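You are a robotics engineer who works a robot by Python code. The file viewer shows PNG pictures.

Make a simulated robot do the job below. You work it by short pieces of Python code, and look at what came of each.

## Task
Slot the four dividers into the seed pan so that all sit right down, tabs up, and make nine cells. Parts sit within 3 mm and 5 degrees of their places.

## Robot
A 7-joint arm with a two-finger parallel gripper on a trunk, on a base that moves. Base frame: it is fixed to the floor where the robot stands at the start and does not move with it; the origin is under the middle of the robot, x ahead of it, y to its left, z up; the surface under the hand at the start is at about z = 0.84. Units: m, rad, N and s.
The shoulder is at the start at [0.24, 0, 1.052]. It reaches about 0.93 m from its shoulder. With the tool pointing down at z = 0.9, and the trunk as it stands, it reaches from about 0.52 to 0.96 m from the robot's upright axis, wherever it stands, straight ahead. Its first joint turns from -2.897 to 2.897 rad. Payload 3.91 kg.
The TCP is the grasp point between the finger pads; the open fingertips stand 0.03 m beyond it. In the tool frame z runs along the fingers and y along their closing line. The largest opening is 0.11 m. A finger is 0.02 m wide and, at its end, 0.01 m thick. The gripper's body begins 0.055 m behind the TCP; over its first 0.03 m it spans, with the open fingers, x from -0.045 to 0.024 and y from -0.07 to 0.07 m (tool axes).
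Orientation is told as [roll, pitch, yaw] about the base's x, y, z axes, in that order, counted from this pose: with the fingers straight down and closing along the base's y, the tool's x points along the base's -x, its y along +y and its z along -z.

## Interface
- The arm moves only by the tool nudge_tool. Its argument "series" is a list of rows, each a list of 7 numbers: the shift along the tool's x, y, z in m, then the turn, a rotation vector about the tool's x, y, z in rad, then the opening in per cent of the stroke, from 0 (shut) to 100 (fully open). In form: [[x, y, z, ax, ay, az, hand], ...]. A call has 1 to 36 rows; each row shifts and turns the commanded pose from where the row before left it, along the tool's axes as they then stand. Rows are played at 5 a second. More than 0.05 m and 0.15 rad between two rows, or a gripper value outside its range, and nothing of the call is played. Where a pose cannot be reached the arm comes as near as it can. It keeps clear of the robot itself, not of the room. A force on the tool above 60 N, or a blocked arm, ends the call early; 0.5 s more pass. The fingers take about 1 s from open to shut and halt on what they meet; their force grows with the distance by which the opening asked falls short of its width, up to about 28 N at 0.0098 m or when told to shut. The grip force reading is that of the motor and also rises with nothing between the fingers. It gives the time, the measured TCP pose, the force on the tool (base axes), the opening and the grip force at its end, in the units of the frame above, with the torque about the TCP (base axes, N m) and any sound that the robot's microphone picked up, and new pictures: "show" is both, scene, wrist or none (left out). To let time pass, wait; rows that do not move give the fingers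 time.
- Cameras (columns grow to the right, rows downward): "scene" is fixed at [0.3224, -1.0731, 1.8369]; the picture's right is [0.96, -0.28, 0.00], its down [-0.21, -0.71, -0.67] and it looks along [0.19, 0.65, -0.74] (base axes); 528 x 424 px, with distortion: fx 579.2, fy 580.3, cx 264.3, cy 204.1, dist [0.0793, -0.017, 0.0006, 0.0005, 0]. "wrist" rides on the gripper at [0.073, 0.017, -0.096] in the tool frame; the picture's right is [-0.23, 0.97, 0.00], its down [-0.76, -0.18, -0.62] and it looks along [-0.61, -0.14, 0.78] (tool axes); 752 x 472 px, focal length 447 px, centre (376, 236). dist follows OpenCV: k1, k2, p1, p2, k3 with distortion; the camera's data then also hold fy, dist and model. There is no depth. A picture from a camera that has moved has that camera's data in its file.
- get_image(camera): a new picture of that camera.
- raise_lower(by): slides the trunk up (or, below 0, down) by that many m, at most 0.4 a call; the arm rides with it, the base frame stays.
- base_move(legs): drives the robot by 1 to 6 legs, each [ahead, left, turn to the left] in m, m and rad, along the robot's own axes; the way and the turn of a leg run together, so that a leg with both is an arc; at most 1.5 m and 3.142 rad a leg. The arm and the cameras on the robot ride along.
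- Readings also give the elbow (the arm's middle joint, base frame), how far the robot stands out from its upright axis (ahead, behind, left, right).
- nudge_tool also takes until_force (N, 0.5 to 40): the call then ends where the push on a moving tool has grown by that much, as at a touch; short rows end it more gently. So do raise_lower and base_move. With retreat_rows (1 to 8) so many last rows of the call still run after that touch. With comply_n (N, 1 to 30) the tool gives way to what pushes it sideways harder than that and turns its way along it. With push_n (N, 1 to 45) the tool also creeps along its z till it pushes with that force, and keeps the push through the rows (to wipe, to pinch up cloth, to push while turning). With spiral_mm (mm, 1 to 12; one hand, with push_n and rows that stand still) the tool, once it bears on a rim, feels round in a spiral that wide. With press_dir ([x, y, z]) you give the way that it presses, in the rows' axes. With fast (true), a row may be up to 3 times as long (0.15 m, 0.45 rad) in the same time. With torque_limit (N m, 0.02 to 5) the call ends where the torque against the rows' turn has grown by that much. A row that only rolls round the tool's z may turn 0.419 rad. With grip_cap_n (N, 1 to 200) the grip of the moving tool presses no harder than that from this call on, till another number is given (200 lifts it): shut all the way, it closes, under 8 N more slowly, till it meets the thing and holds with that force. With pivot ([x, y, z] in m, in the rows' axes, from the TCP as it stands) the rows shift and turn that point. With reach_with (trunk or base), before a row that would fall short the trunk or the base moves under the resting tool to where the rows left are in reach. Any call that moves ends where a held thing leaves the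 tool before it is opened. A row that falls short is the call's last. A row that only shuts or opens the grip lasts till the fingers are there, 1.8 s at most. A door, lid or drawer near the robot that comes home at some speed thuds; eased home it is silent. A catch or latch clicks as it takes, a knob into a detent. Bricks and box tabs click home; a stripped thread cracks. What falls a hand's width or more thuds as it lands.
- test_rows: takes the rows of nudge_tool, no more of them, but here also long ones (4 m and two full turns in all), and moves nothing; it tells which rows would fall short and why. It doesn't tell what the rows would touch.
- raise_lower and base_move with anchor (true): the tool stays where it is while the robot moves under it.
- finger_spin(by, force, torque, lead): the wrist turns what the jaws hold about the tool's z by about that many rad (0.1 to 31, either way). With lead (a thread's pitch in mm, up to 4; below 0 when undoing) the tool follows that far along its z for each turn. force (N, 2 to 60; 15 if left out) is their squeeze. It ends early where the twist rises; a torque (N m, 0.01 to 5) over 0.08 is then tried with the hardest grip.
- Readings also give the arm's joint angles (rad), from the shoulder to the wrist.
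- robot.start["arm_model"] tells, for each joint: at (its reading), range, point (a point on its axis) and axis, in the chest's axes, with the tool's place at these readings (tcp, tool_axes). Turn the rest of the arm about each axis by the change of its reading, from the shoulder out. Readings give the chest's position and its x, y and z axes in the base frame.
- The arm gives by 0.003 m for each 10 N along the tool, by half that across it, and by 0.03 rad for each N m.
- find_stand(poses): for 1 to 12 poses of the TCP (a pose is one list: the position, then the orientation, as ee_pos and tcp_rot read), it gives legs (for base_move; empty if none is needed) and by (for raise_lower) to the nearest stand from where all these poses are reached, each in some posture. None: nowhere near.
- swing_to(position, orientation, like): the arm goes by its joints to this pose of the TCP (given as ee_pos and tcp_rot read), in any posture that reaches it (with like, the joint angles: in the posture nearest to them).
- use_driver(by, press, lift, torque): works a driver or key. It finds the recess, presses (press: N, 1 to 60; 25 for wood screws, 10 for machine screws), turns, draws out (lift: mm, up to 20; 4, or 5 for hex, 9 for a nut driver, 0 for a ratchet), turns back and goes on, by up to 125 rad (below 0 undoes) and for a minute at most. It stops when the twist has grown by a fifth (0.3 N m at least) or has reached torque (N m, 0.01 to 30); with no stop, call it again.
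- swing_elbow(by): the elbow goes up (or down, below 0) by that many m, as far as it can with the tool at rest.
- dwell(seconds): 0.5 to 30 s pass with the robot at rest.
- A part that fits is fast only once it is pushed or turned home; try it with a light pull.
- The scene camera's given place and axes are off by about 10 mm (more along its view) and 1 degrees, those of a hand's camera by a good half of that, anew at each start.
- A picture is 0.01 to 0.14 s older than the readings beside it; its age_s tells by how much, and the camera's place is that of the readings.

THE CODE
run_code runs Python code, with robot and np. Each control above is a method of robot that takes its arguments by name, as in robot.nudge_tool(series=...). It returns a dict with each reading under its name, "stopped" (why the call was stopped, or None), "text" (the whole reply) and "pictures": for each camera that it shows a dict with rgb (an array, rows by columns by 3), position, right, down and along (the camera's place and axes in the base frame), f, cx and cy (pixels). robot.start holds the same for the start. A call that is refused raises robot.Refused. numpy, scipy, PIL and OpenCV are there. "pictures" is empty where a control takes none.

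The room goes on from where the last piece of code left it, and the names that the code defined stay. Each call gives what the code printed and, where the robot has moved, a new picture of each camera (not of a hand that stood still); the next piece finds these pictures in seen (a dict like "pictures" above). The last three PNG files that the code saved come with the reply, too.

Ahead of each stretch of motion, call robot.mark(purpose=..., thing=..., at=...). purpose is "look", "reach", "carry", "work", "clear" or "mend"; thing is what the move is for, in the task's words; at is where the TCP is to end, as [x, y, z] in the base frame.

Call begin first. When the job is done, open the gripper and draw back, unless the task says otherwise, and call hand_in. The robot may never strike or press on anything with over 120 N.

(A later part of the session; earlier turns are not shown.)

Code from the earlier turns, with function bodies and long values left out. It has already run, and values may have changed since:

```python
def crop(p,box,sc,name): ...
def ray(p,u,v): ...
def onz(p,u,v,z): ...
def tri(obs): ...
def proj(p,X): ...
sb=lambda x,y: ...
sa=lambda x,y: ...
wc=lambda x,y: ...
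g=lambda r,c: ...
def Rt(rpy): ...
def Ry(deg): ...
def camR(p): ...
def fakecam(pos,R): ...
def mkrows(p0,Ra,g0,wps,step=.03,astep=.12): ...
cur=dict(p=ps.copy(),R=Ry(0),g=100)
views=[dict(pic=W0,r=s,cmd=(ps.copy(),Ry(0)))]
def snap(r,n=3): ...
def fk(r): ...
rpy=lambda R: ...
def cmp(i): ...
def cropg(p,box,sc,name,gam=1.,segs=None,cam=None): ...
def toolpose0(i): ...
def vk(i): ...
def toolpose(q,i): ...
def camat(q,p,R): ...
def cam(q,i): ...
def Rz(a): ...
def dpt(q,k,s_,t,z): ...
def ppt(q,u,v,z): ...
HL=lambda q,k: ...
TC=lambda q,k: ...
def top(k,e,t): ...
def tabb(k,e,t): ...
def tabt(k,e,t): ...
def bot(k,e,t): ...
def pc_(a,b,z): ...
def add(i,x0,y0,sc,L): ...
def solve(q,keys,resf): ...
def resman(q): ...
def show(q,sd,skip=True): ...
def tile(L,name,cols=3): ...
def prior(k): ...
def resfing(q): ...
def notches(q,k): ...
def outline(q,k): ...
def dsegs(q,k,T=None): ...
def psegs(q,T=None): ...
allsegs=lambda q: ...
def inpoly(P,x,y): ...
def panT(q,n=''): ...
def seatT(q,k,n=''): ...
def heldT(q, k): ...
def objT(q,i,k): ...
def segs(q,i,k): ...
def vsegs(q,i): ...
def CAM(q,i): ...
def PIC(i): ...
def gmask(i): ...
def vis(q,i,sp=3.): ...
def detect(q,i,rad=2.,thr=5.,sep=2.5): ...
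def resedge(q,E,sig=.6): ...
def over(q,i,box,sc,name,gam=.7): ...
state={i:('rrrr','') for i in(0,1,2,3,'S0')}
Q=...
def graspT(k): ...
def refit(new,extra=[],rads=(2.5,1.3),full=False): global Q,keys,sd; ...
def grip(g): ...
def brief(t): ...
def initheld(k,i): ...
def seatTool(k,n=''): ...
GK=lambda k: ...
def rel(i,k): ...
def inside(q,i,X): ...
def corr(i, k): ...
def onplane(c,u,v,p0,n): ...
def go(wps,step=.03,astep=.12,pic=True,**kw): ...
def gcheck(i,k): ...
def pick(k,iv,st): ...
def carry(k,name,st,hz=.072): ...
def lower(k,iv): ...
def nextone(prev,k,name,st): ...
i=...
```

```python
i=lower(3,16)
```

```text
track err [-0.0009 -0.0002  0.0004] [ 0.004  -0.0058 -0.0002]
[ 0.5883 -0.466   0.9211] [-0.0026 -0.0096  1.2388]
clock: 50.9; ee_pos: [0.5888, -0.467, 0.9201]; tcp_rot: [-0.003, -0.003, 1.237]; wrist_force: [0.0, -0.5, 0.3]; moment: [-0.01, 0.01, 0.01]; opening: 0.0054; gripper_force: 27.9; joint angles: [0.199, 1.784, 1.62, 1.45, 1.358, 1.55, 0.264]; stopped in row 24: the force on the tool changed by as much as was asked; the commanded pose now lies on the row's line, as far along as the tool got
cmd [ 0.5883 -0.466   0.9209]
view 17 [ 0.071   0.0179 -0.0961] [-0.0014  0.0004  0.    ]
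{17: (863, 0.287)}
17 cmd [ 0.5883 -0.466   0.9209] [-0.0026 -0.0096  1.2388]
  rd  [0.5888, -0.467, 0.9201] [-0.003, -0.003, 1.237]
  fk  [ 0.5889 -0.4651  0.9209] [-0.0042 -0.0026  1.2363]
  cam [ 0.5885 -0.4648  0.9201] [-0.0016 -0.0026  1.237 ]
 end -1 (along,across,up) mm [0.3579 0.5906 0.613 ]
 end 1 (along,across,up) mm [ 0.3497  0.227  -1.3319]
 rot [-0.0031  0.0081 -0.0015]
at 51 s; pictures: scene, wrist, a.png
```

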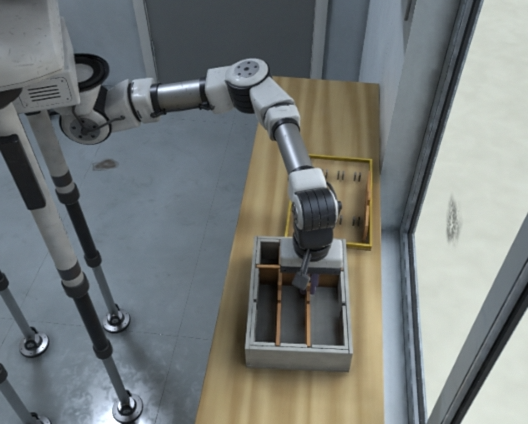

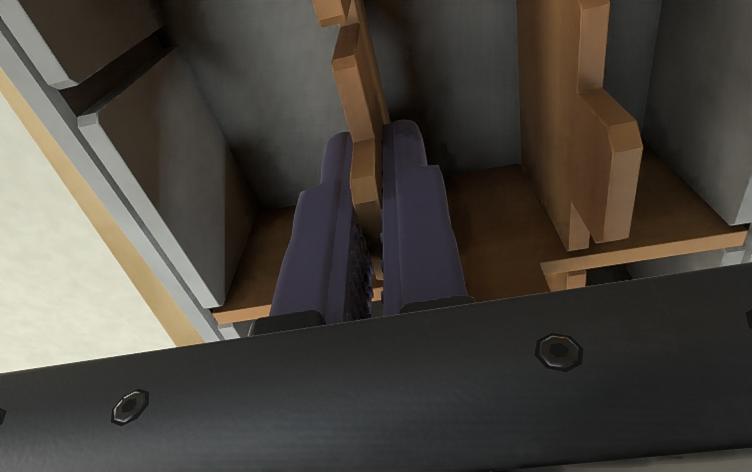

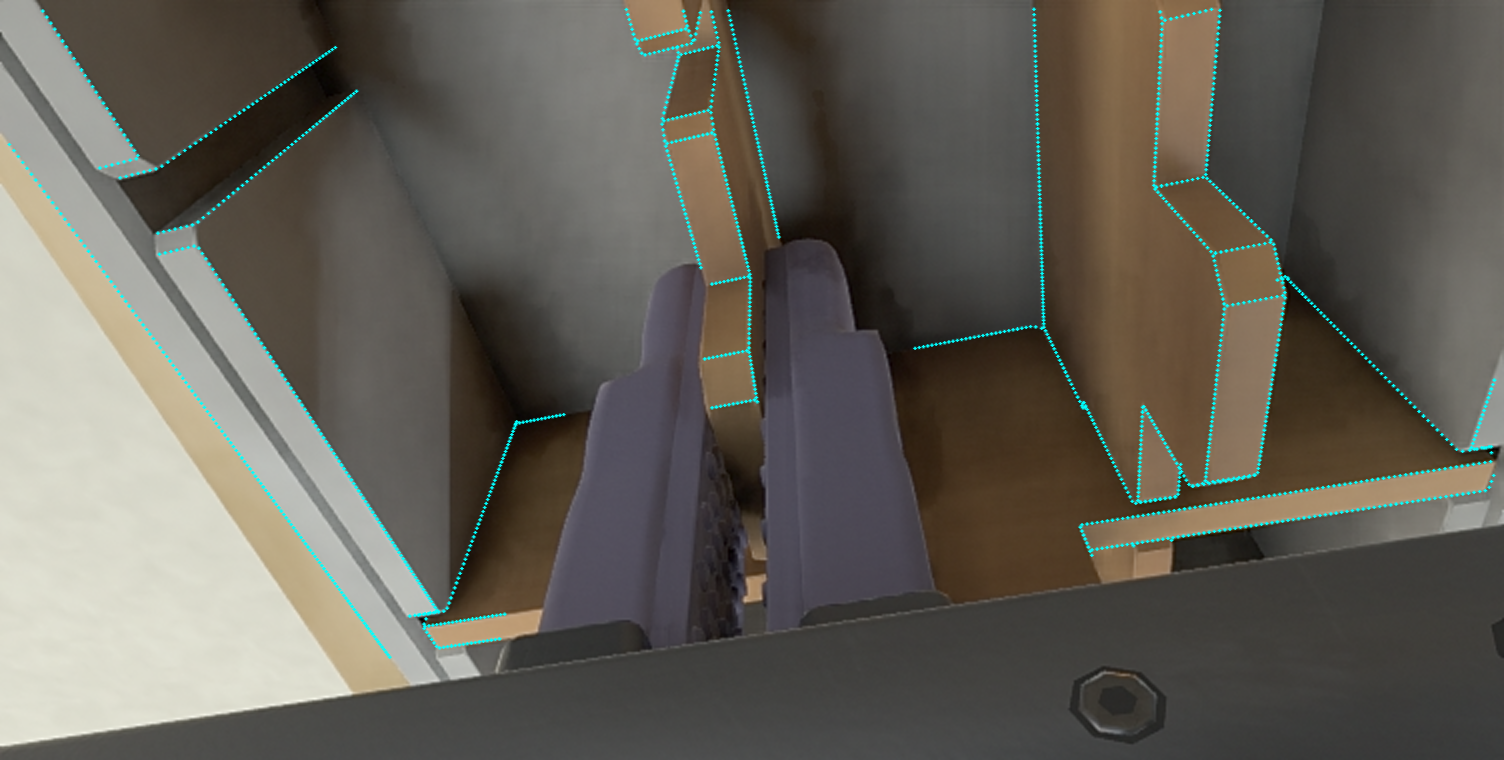

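```python
cS=cam(Q,'S');gp,gR=graspT(4);n4=Rz(Q['a4'])@[0,-1,0];e4=Rz(Q['a4'])@[1,0,0]
for q in[(401,230),(420,400),(385,229),(358,80)]:
    X=onz(cS,*q,0);print(q,X,'beyond D4',(X-gp)@n4,'along',(X-gp)@e4)
for q in[(379,83),(382,250),(384,420)]:
    X=onz(cS,*q,.842);print('table',q,X,(X-gp)@n4,(X-gp)@e4)
for i_,q in[(14,(243,135)),(3,(120,224)),(3,(0,372)),(2,(273,305))]:
    X=onz(cam(Q,i_),*q,0);print(i_,q,X,(X-gp)@n4,(X-gp)@e4)
cropg(views[14]['scene'],(300,0,528,300),4,'a.png',.8)
```

```text
(401, 230) [1.3038 0.2748 0.    ] beyond D4 0.21858788954790528 along 0.7286011761894577
(420, 400) [ 1.0439 -0.4036  0.    ] beyond D4 0.2781419126999615 along 0.004620193043316016
(385, 229) [ 1.2431  0.2983 -0.    ] beyond D4 0.15367686080064108 along 0.7234881796013721
(358, 80) [1.5413 1.3057 0.    ] beyond D4 -0.013934464696147812 along 1.760656087711316
table (379, 83) [1.0369 0.1862 0.842 ] 0.0164247054104928 0.5331769163430536
table (382, 250) [ 0.7922 -0.3813  0.842 ] 0.04162024815898082 -0.08438813173355449
table (384, 420) [ 0.6398 -0.7235  0.842 ] 0.052528375857014885 -0.4588192098363569
14 (243, 135) [ 1.3288 -0.0557  0.    ] 0.3842878478765677 0.4416220005838009
3 (120, 224) [ 1.7863 -0.0576  0.    ] 0.7974769685478698 0.6380480251552241
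3 (0, 372) [2.9056 0.0804 0.    ] 1.7465032079723033 1.2471935454946275
2 (273, 305) [ 1.8474 -0.      0.    ] 0.8275920579133514 0.7164028394798486
at 51 s; pictures: a.png
```

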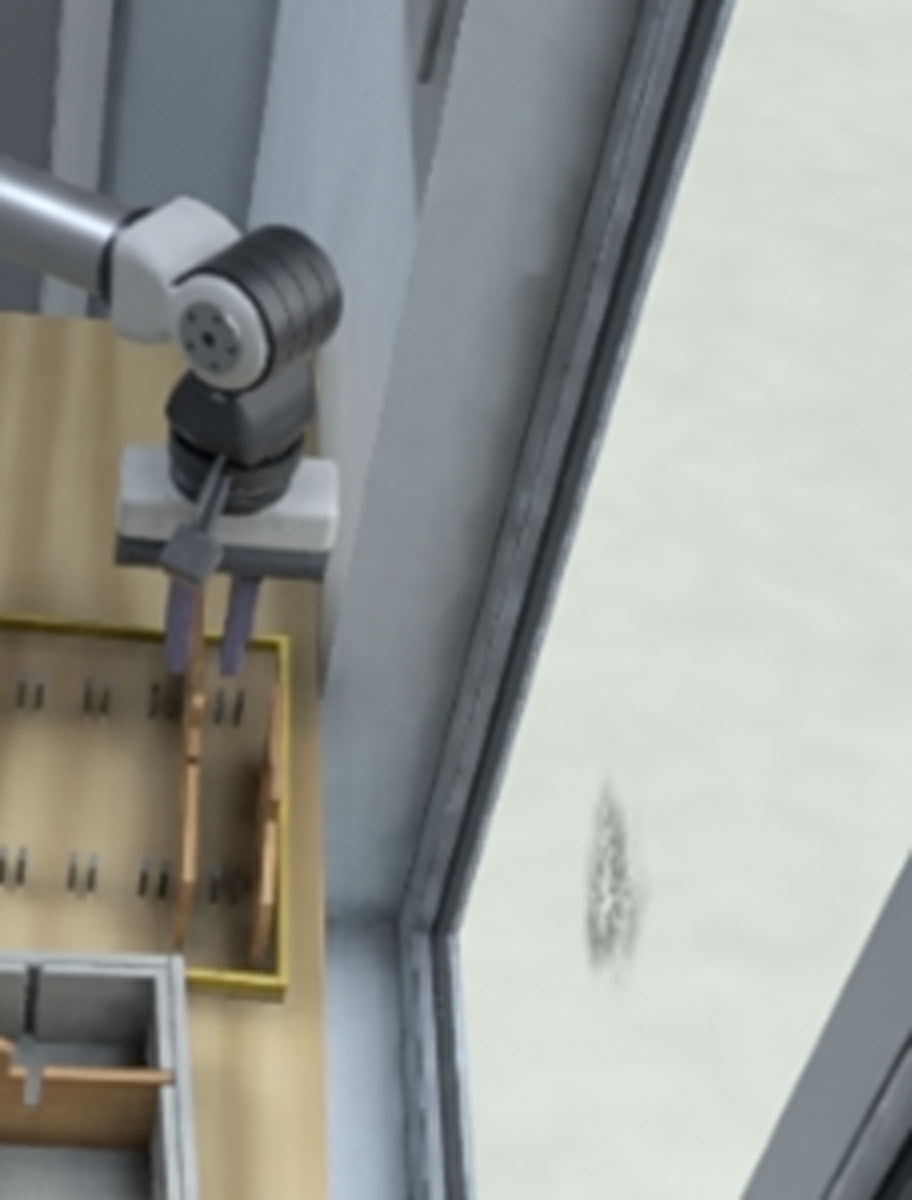

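```python
X,e=tri([(cS,414,234),(cam(Q,14),186,99)]);print(X,e,(X-gp)@n4,(X-gp)@e4)
dd=[]
for q in[(400,230),(413,420),(385,229)]:
    Y=onz(cS,*q,X[2]-.04);print(q,Y,(Y-gp)@n4,(Y-gp)@e4);dd.append((Y-gp)@n4)
if max(e)<.02 and min(dd[:2])>.11:
    i=nextone('second long divider',4,'last short divider (both notches down)','pppr')
```

```text
[ 0.971  -0.2398  0.6734] [0.001, 0.001] 0.14155566212729673 0.12062695214577185
(400, 230) [ 0.9647 -0.1875  0.6334] 0.11315168107936477 0.1650111505758891
(413, 420) [ 0.7631 -0.6675  0.6334] 0.1393484790023361 -0.35487504106915096
(385, 229) [ 0.9274 -0.1729  0.6334] 0.07326635968367343 0.16209439905426204
grip 0.0188 0.2 [0.5, 0.4, 0.1] None
clock: 52.6; ee_pos: [0.5883, -0.4664, 0.9778]; tcp_rot: [-0.002, -0.011, 1.238]; wrist_force: [0.4, 0.0, -1.2]; moment: [0.02, 0.03, 0.0]; opening: 0.0188; gripper_force: 0.1; joint angles: [0.213, 1.857, 1.564, 1.398, 1.295, 1.635, 0.286]
cmd [ 0.5883 -0.466   0.9789]
view 18 [ 0.0712  0.0177 -0.0957] [-0.0003  0.0001  0.0013]
[ 0.7912 -0.2872  0.9167]
clock: 55.3; ee_pos: [0.7907, -0.2872, 0.9711]; tcp_rot: [0.002, -0.002, 1.12]; wrist_force: [0.0, 0.3, 0.5]; moment: [0.0, -0.04, 0.02]; opening: 0.0188; gripper_force: 0.1; joint angles: [-0.133, 1.799, 1.557, 1.199, 1.361, 1.669, 0.944]
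cmd [ 0.7912 -0.2872  0.9717]
view 19 [ 0.0722  0.0164 -0.0951] [0.0002 0.0011 0.0005]
{18: (956, 0.217), 19: (175, 0.264)}
{'ds3': 0.0004, 'dt3': 0.0005, 'dh3': 0.0008}
tab in tool [0.0016 0.0002 0.0535] [ 0.0014  0.0015 -0.0033] cmd-actual [-0.0008 -0.0012  0.0015]
at 55 s; pictures: scene, wrist, a.png, b.png
```

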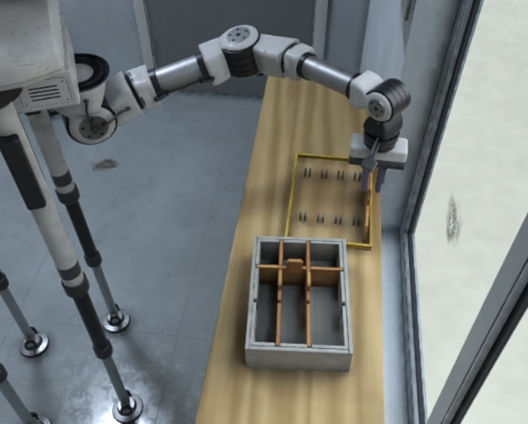

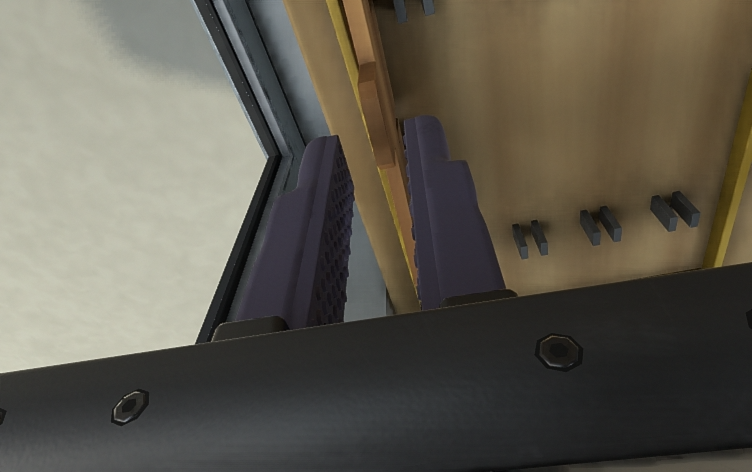

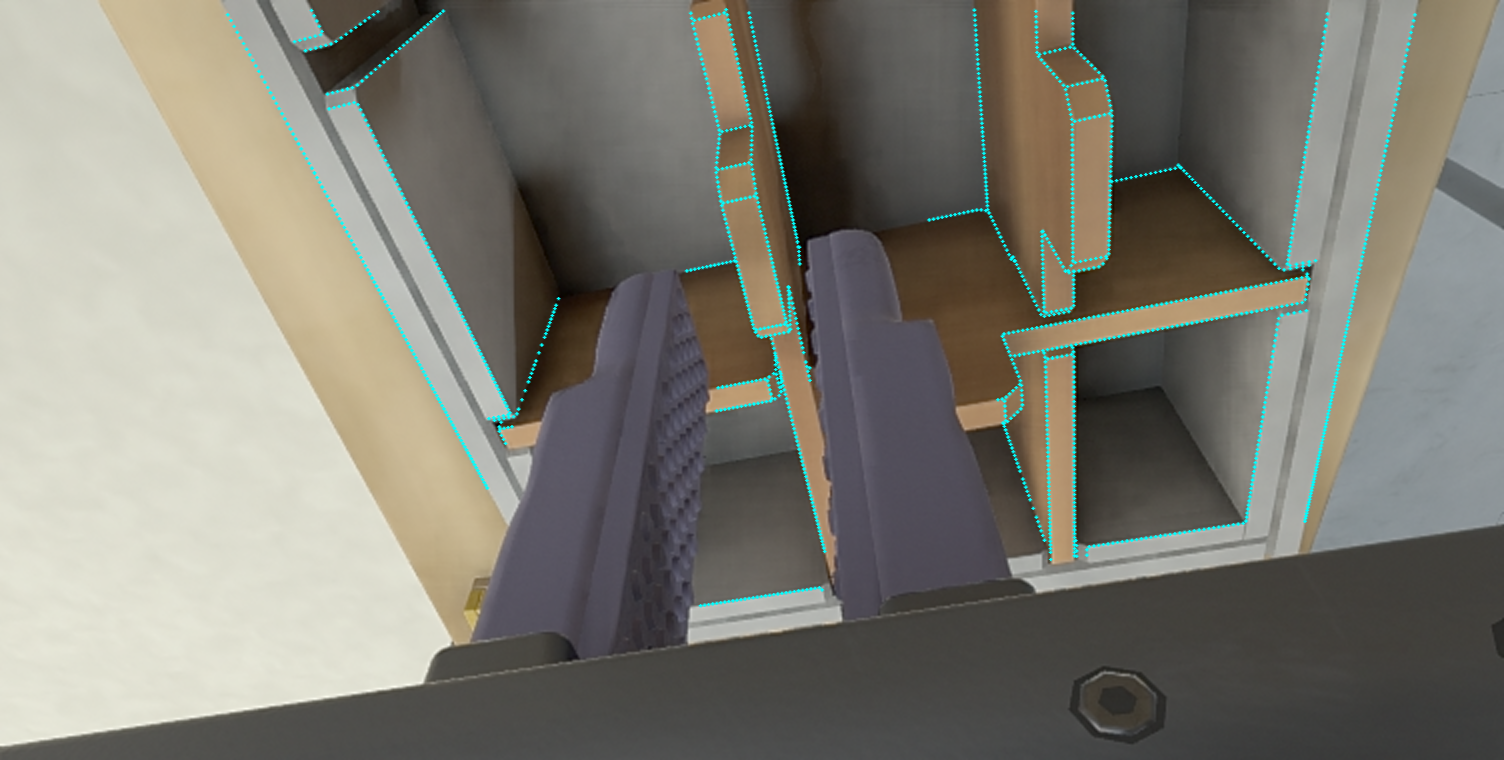

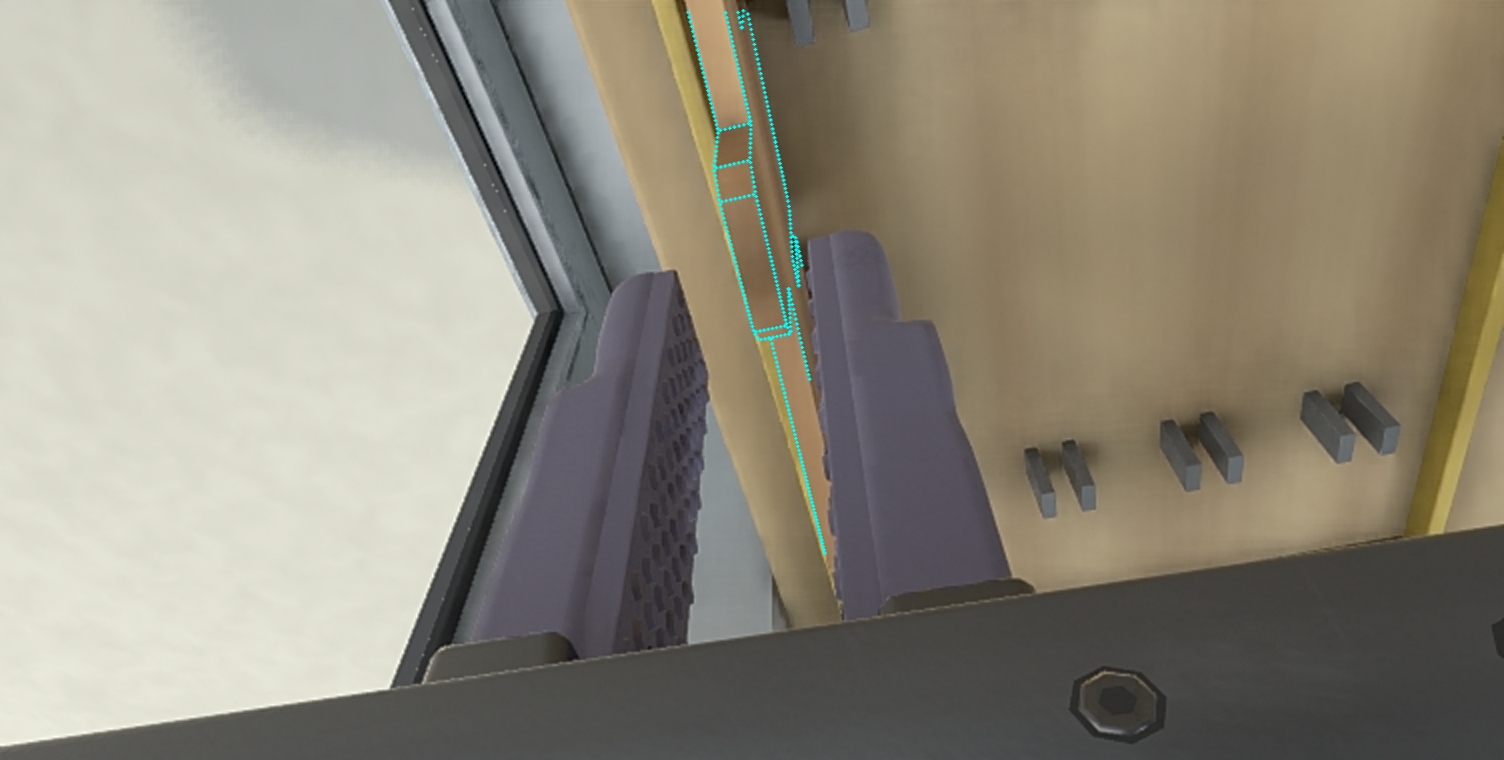

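```python
i=pick(4,19,'pppr')
if i: i=carry(4,'last short divider (both notches down)','ppph')
```

```text
clock: 56.6; ee_pos: [0.7906, -0.2872, 0.9162]; tcp_rot: [0.002, -0.002, 1.119]; wrist_force: [-0.2, -0.1, 0.1]; moment: [0.02, -0.01, 0.0]; opening: 0.0188; gripper_force: 0.1; joint angles: [-0.143, 1.731, 1.604, 1.246, 1.408, 1.593, 0.922]
cmd [ 0.7906 -0.2881  0.9177]
view 20 [ 0.0734  0.017  -0.0957] [ 0.0001 -0.0002 -0.0015]
{20: (237, 0.283)}
tab in tool [-0.0009  0.0004  0.    ] [ 0.0011  0.0022 -0.0043] cmd-actual [-0.0006  0.0002  0.0011]
grip 0.0054 27.8 [0.1, 0.1, -0.2] None
[ 0.5487 -0.4938  0.9209] [ 0.     -0.0022 -0.333 ]
clock: 62.2; ee_pos: [0.5488, -0.4943, 0.9895]; tcp_rot: [-0.002, 0.0, -0.336]; wrist_force: [0.2, -0.1, -1.0]; moment: [0.0, -0.02, 0.0]; opening: 0.0054; gripper_force: 28.3; joint angles: [0.3, 1.803, 1.466, 1.379, 1.361, 1.712, 1.77]
cmd [ 0.5487 -0.4938  0.9929]
view 21 [ 0.0719  0.0185 -0.0976] [-0.0001 -0.001   0.0001]
{21: (1171, 0.213)}
21 cmd [ 0.5487 -0.4938  0.9929] [ 0.     -0.0022 -0.333 ]
  rd  [0.5488, -0.4943, 0.9895] [-0.002, 0.0, -0.336]
  fk  [ 0.5503 -0.4936  0.9923] [-0.0029 -0.0009 -0.3347]
  cam [ 0.5504 -0.4933  0.9912] [-0.0019 -0.001  -0.3361]
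[0.0003, 0.0004, 0.0089, 0.0009, -0.0035, -0.0018]
 end -1 (along,across,up) mm [ 0.4155  0.792  72.5117]
 end 1 (along,across,up) mm [ 0.4138  0.6348 73.2418]
 rot [-0.0016 -0.0043 -0.0009]
at 62 s; pictures: scene, wrist, a.png
```

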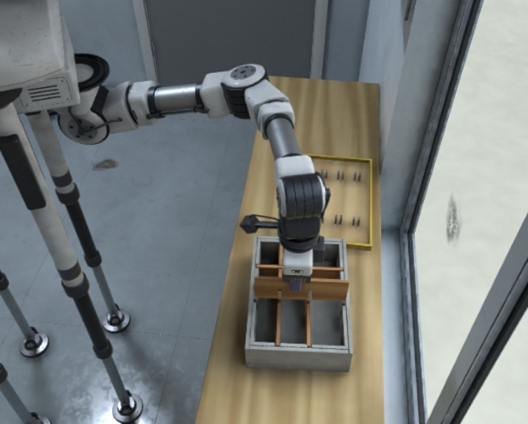

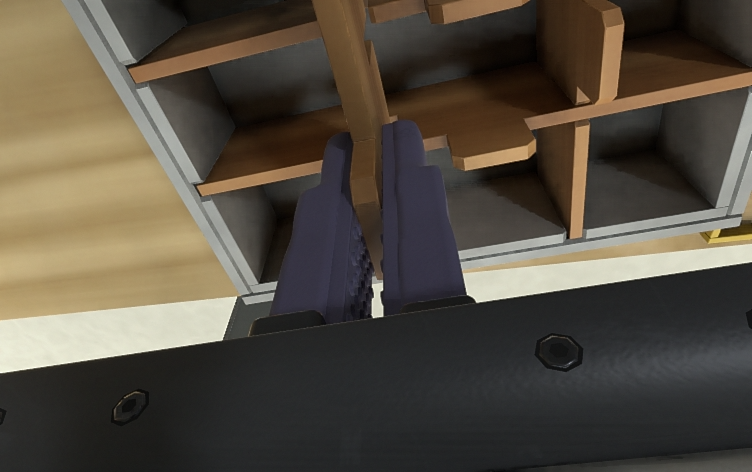

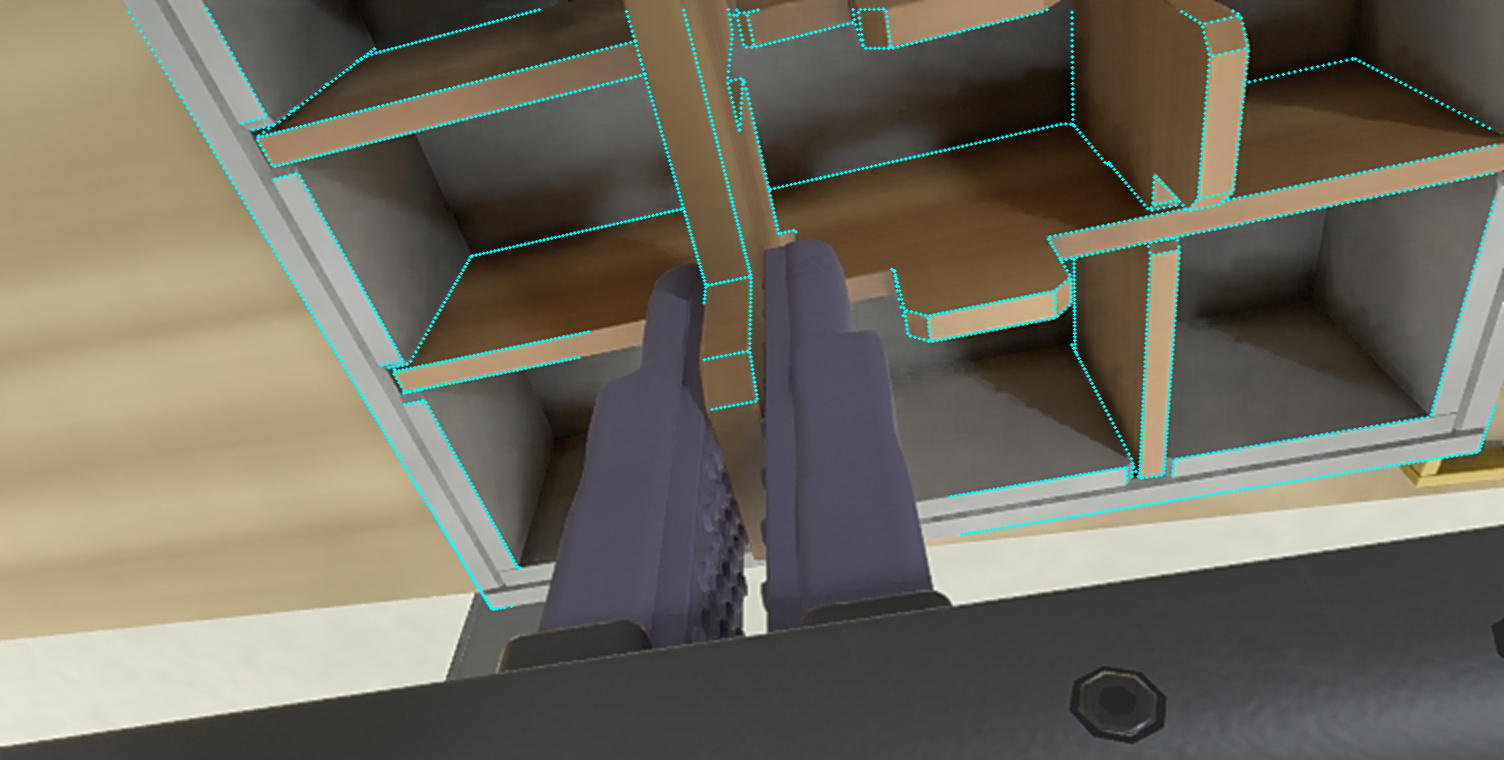

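```python
i=lower(4,21)
```

```text
track err [-0.0014 -0.      0.0013] [ 0.0002 -0.0016  0.0026]
[ 0.5487 -0.4946  0.9196] [ 0.0012  0.0028 -0.3333]
clock: 67.6; ee_pos: [0.5487, -0.495, 0.9198]; tcp_rot: [-0.004, -0.001, -0.336]; wrist_force: [-0.6, -0.2, 1.0]; moment: [-0.03, -0.04, 0.0]; opening: 0.0054; gripper_force: 28.0; joint angles: [0.283, 1.712, 1.541, 1.445, 1.435, 1.614, 1.744]; stopped in row 24: the force on the tool changed by as much as was asked; the commanded pose now lies on the row's line, as far along as the tool got
cmd [ 0.5487 -0.4946  0.9202]
view 22 [ 0.073   0.0182 -0.0959] [-0.0002 -0.0028  0.0007]
{22: (1030, 0.334)}
22 cmd [ 0.5487 -0.4946  0.9202] [ 0.0012  0.0028 -0.3333]
  rd  [0.5487, -0.495, 0.9198] [-0.004, -0.001, -0.336]
  fk  [ 0.5493 -0.4939  0.9202] [-0.0036 -0.0013 -0.3356]
  cam [ 0.5493 -0.4939  0.9199] [-0.0038 -0.0038 -0.3366]
 end -1 (along,across,up) mm [-0.3677  0.3178  1.2075]
 end 1 (along,across,up) mm [-0.3689 -0.048   1.7314]
 rot [-0.0049 -0.0031 -0.0022]
at 68 s; pictures: scene, wrist, a.png
```

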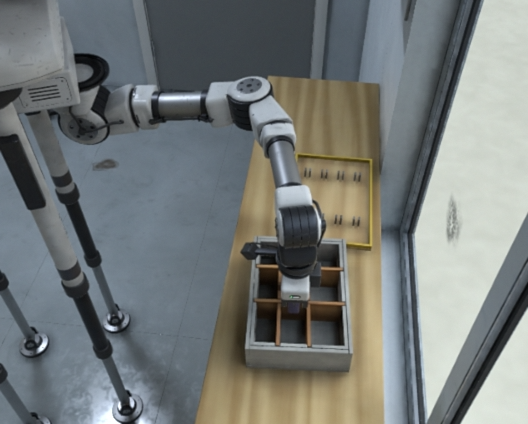

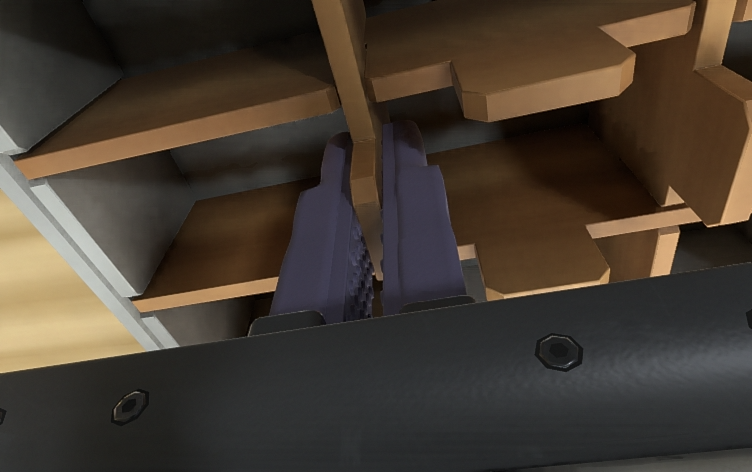

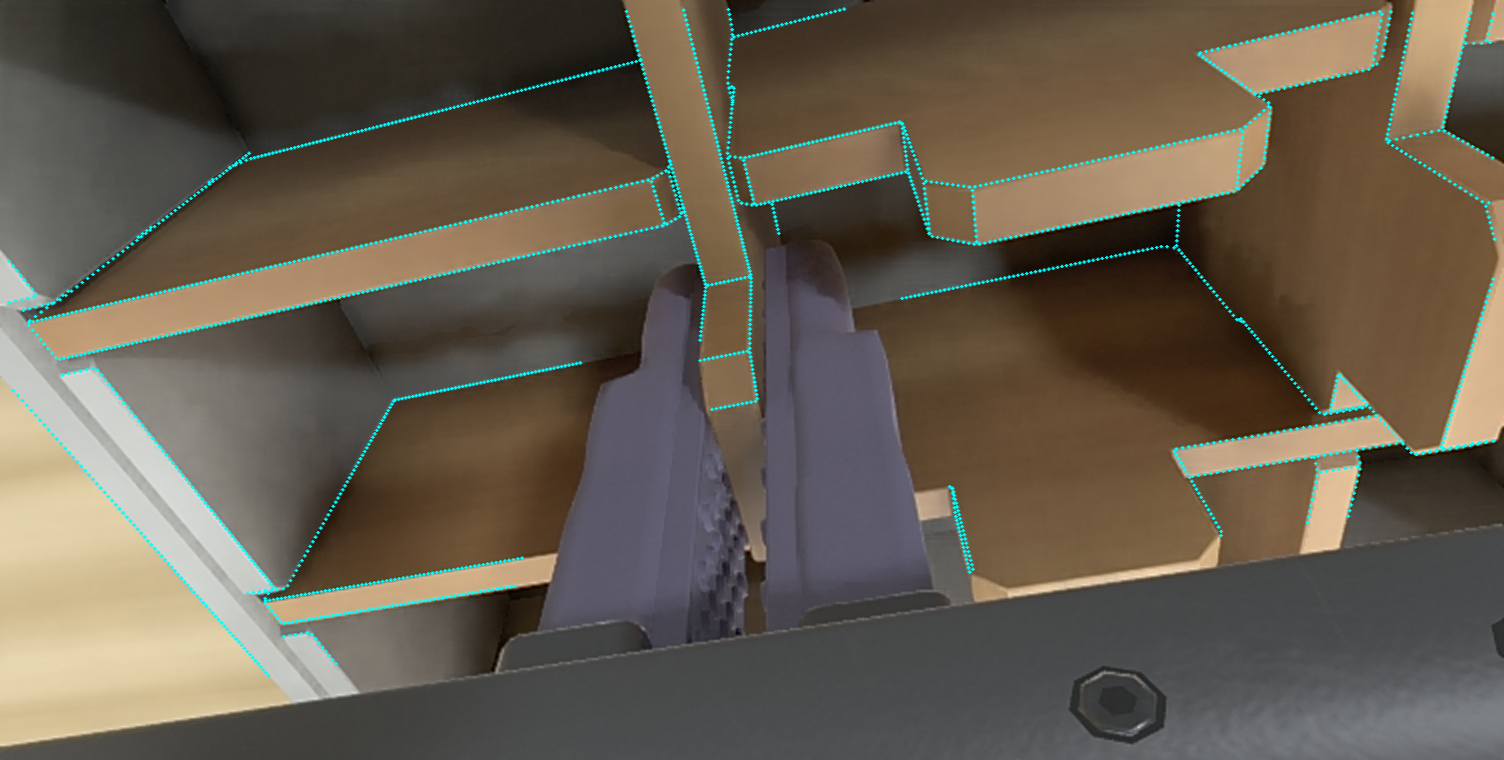

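```python
end=np.array([.46,-.43,1.09])
robot.mark(purpose='clear',thing='last short divider',at=end.tolist())
grip(17);g0=cur['p'].copy()
r=go([(g0+[0,0,.06],cur['R'],17,.02),(g0+[-.006,.004,.085],cur['R'],30),(end,Ry(-10),100)])
i=len(views)-1;state[i]=state[f'S{i}']=('pppp','')
ex=[f'd{c}{k}' for k in(1,2,3,4) for c in 'sth']
refit([i],ex,rads=(4,2,1.3));refit([i,f'S{i}'],ex,rads=(1.3,))
for k in(1,2,3,4): print(k,'along,across,up mm',[round(1000*float(Q[f'd{c}{k}']),2) for c in 'sth'],'top edge over rim',round(1000*(Q['tf']+Q[f'dh{k}']+Q['h']-Q['ph']),2))
print([round(float(Q[k]),4) for k in vk(i)])
over(Q,i,(0,0,752,380),2,'a.png');over(Q,f'S{i}',(230,220,370,385),6,'b.png');cropg(views[i]['scene'],(230,130,400,385),4,'c.png',.8)
```

```text
grip 0.0195 0.1 [0.8, -0.2, -0.4] None
clock: 70.4; ee_pos: [0.4617, -0.4291, 1.0885]; tcp_rot: [-0.005, -0.004, -0.176]; wrist_force: [0.7, -0.4, 0.3]; moment: [0.04, 0.02, -0.02]; opening: 0.1097; gripper_force: 0.1; joint angles: [0.183, 1.963, 1.286, 1.653, 1.15, 1.796, 1.375]
cmd [ 0.46 -0.43  1.09]
view 23 [ 0.0722  0.0163 -0.0968] [-0.0003 -0.0017  0.0025]
{23: (1441, 0.189)}
{23: (1449, 0.19), 'S23': (331, 0.154)}
1 along,across,up mm [-0.11, -0.27, 0.15] top edge over rim 0.31
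2 along,across,up mm [-0.48, 0.44, 0.51] top edge over rim 0.68
3 along,across,up mm [0.25, 0.07, -0.35] top edge over rim -0.19
4 along,across,up mm [-4.67, 0.98, 7.83] top edge over rim 7.99
[-0.0013, 0.0002, 0.0011, 0.0007, -0.0014, -0.0001]
at 70 s; pictures: scene, wrist, a.png, b.png, c.png
```

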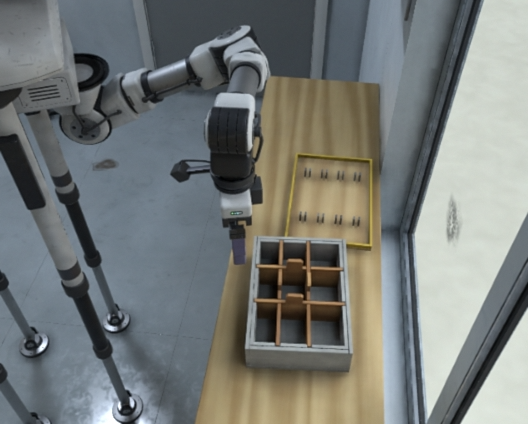

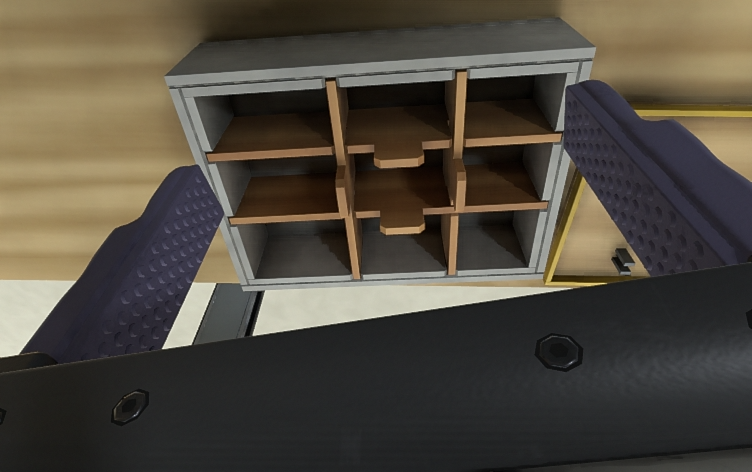

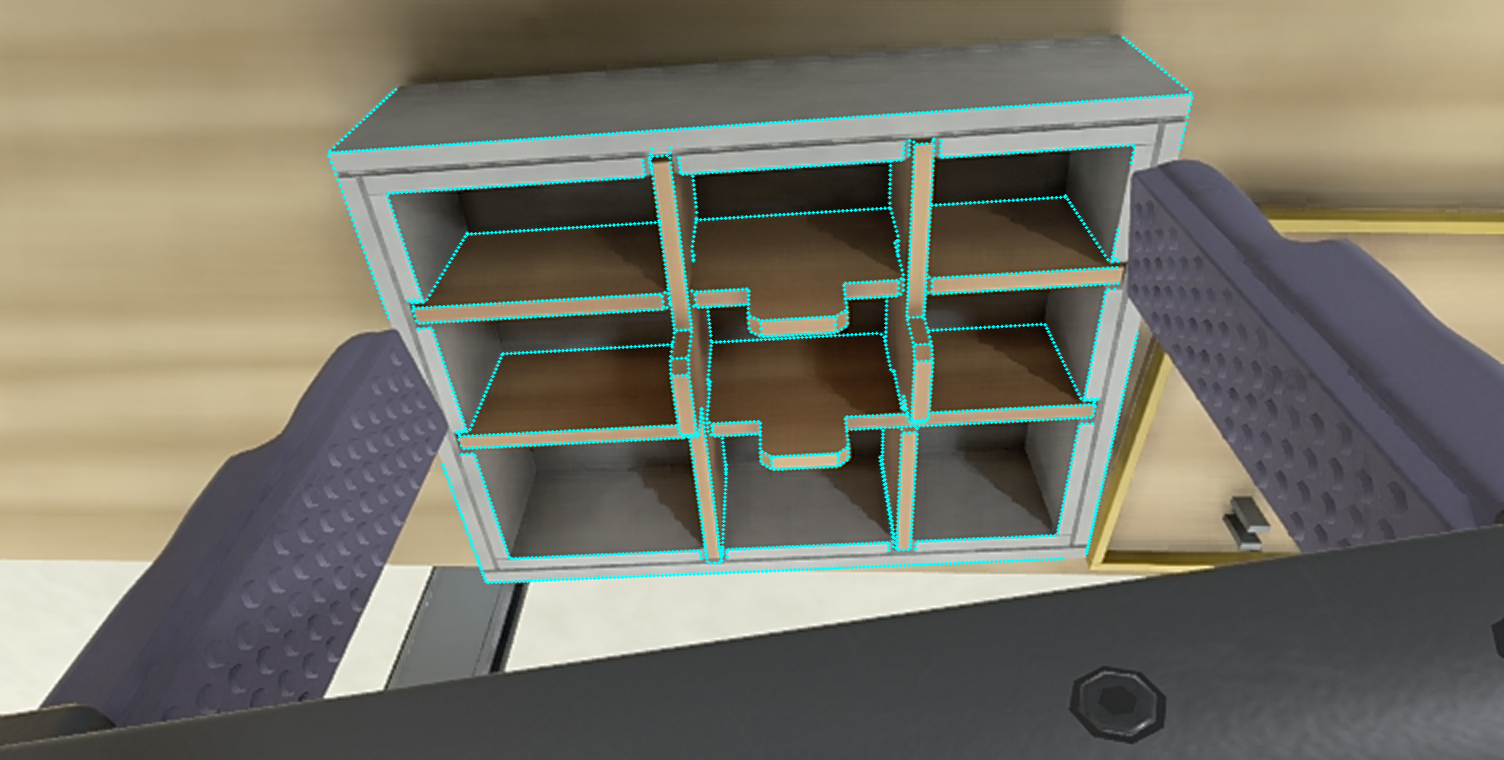

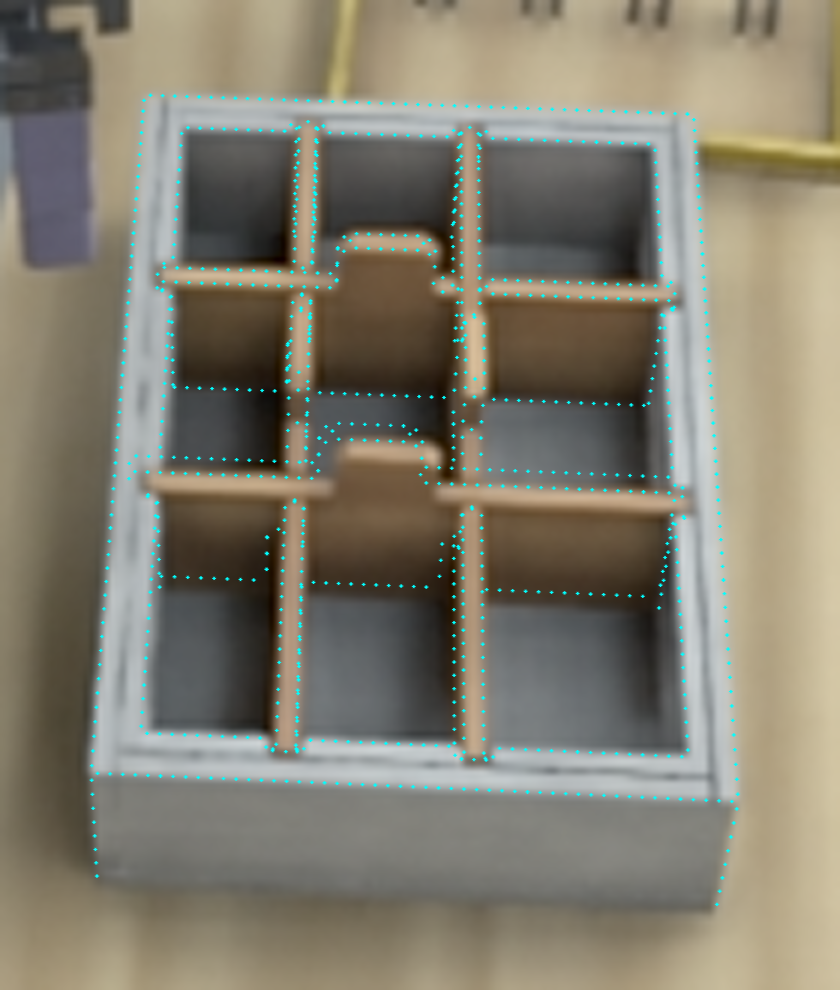

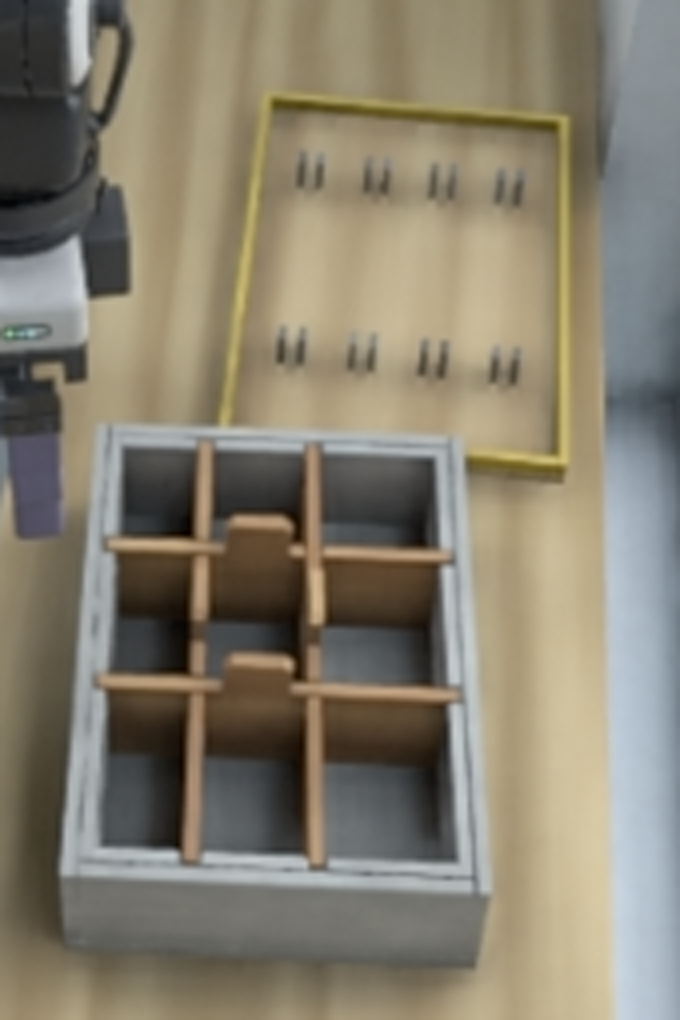

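```python
for c in 'sth': Q[f'd{c}4']=0.
refit([23,'S23'],ex,rads=(2,1.3,1.3))
for k in(1,2,3,4): print(k,'along,across,up mm',[round(1000*float(Q[f'd{c}{k}']),2) for c in 'sth'],'top edge over rim',round(1000*(Q['tf']+Q[f'dh{k}']+Q['h']-Q['ph']),2))
over(Q,23,(290,55,500,300),5,'a.png');over(Q,'S23',(230,220,370,385),6,'b.png');cropg(views[23]['pic'],(290,55,500,300),5,'c.png',.7)
```

```text
{23: (1429, 0.188), 'S23': (358, 0.142)}
1 along,across,up mm [-0.11, -0.23, 0.23] top edge over rim 0.39
2 along,across,up mm [-0.52, 0.46, 0.55] top edge over rim 0.72
3 along,across,up mm [0.28, 0.03, -0.39] top edge over rim -0.22
4 along,across,up mm [0.02, -0.05, 0.22] top edge over rim 0.39
at 70 s; pictures: a.png, b.png, c.png
```

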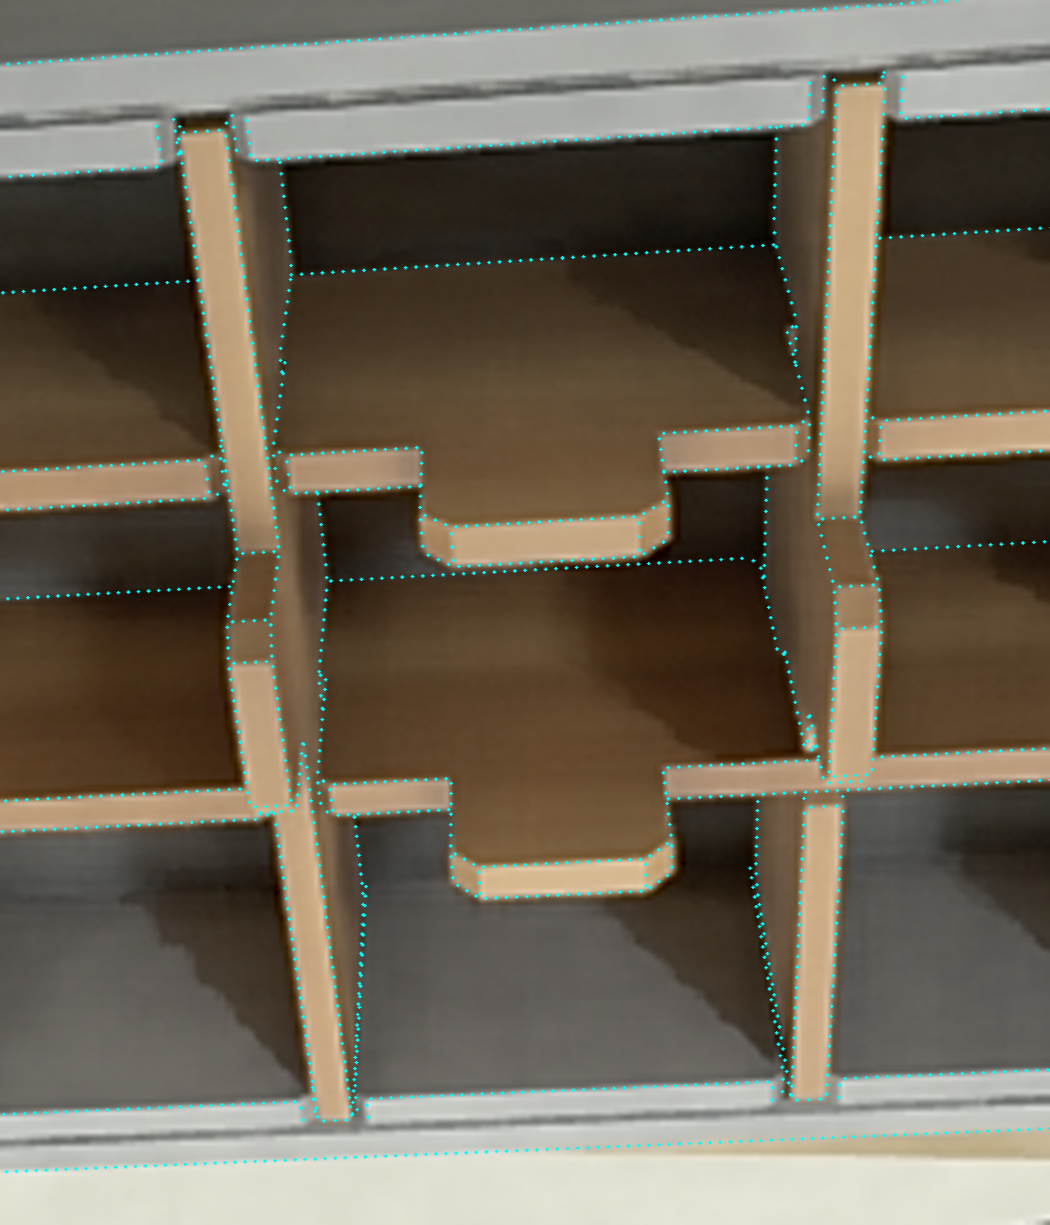

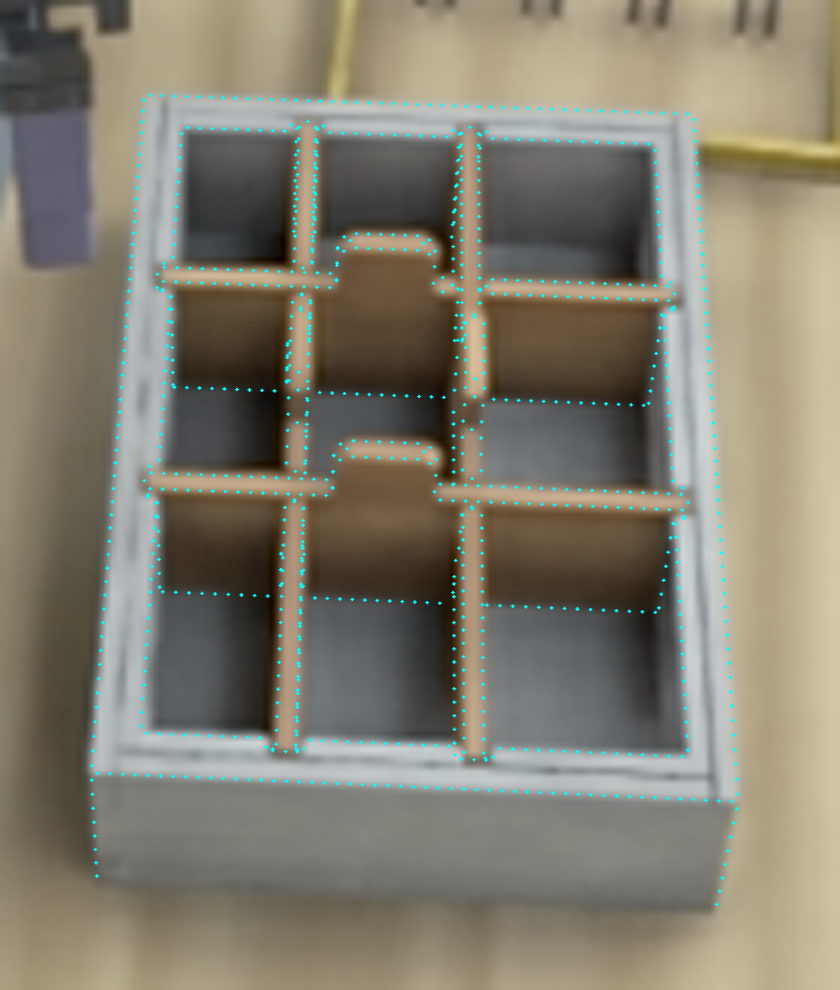

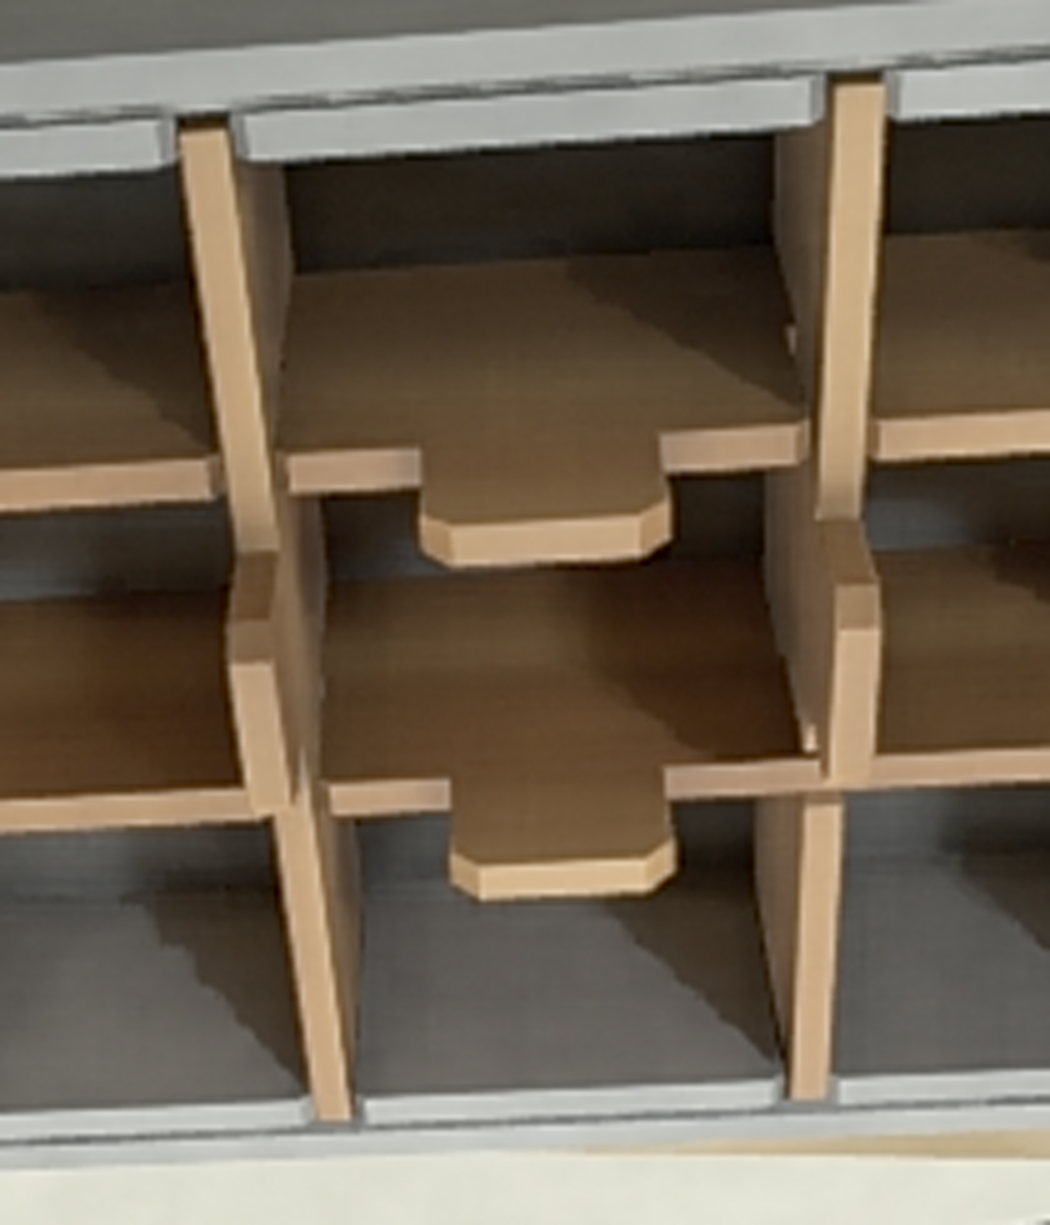

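Request:
hand_in()

```text
Handed in.
```

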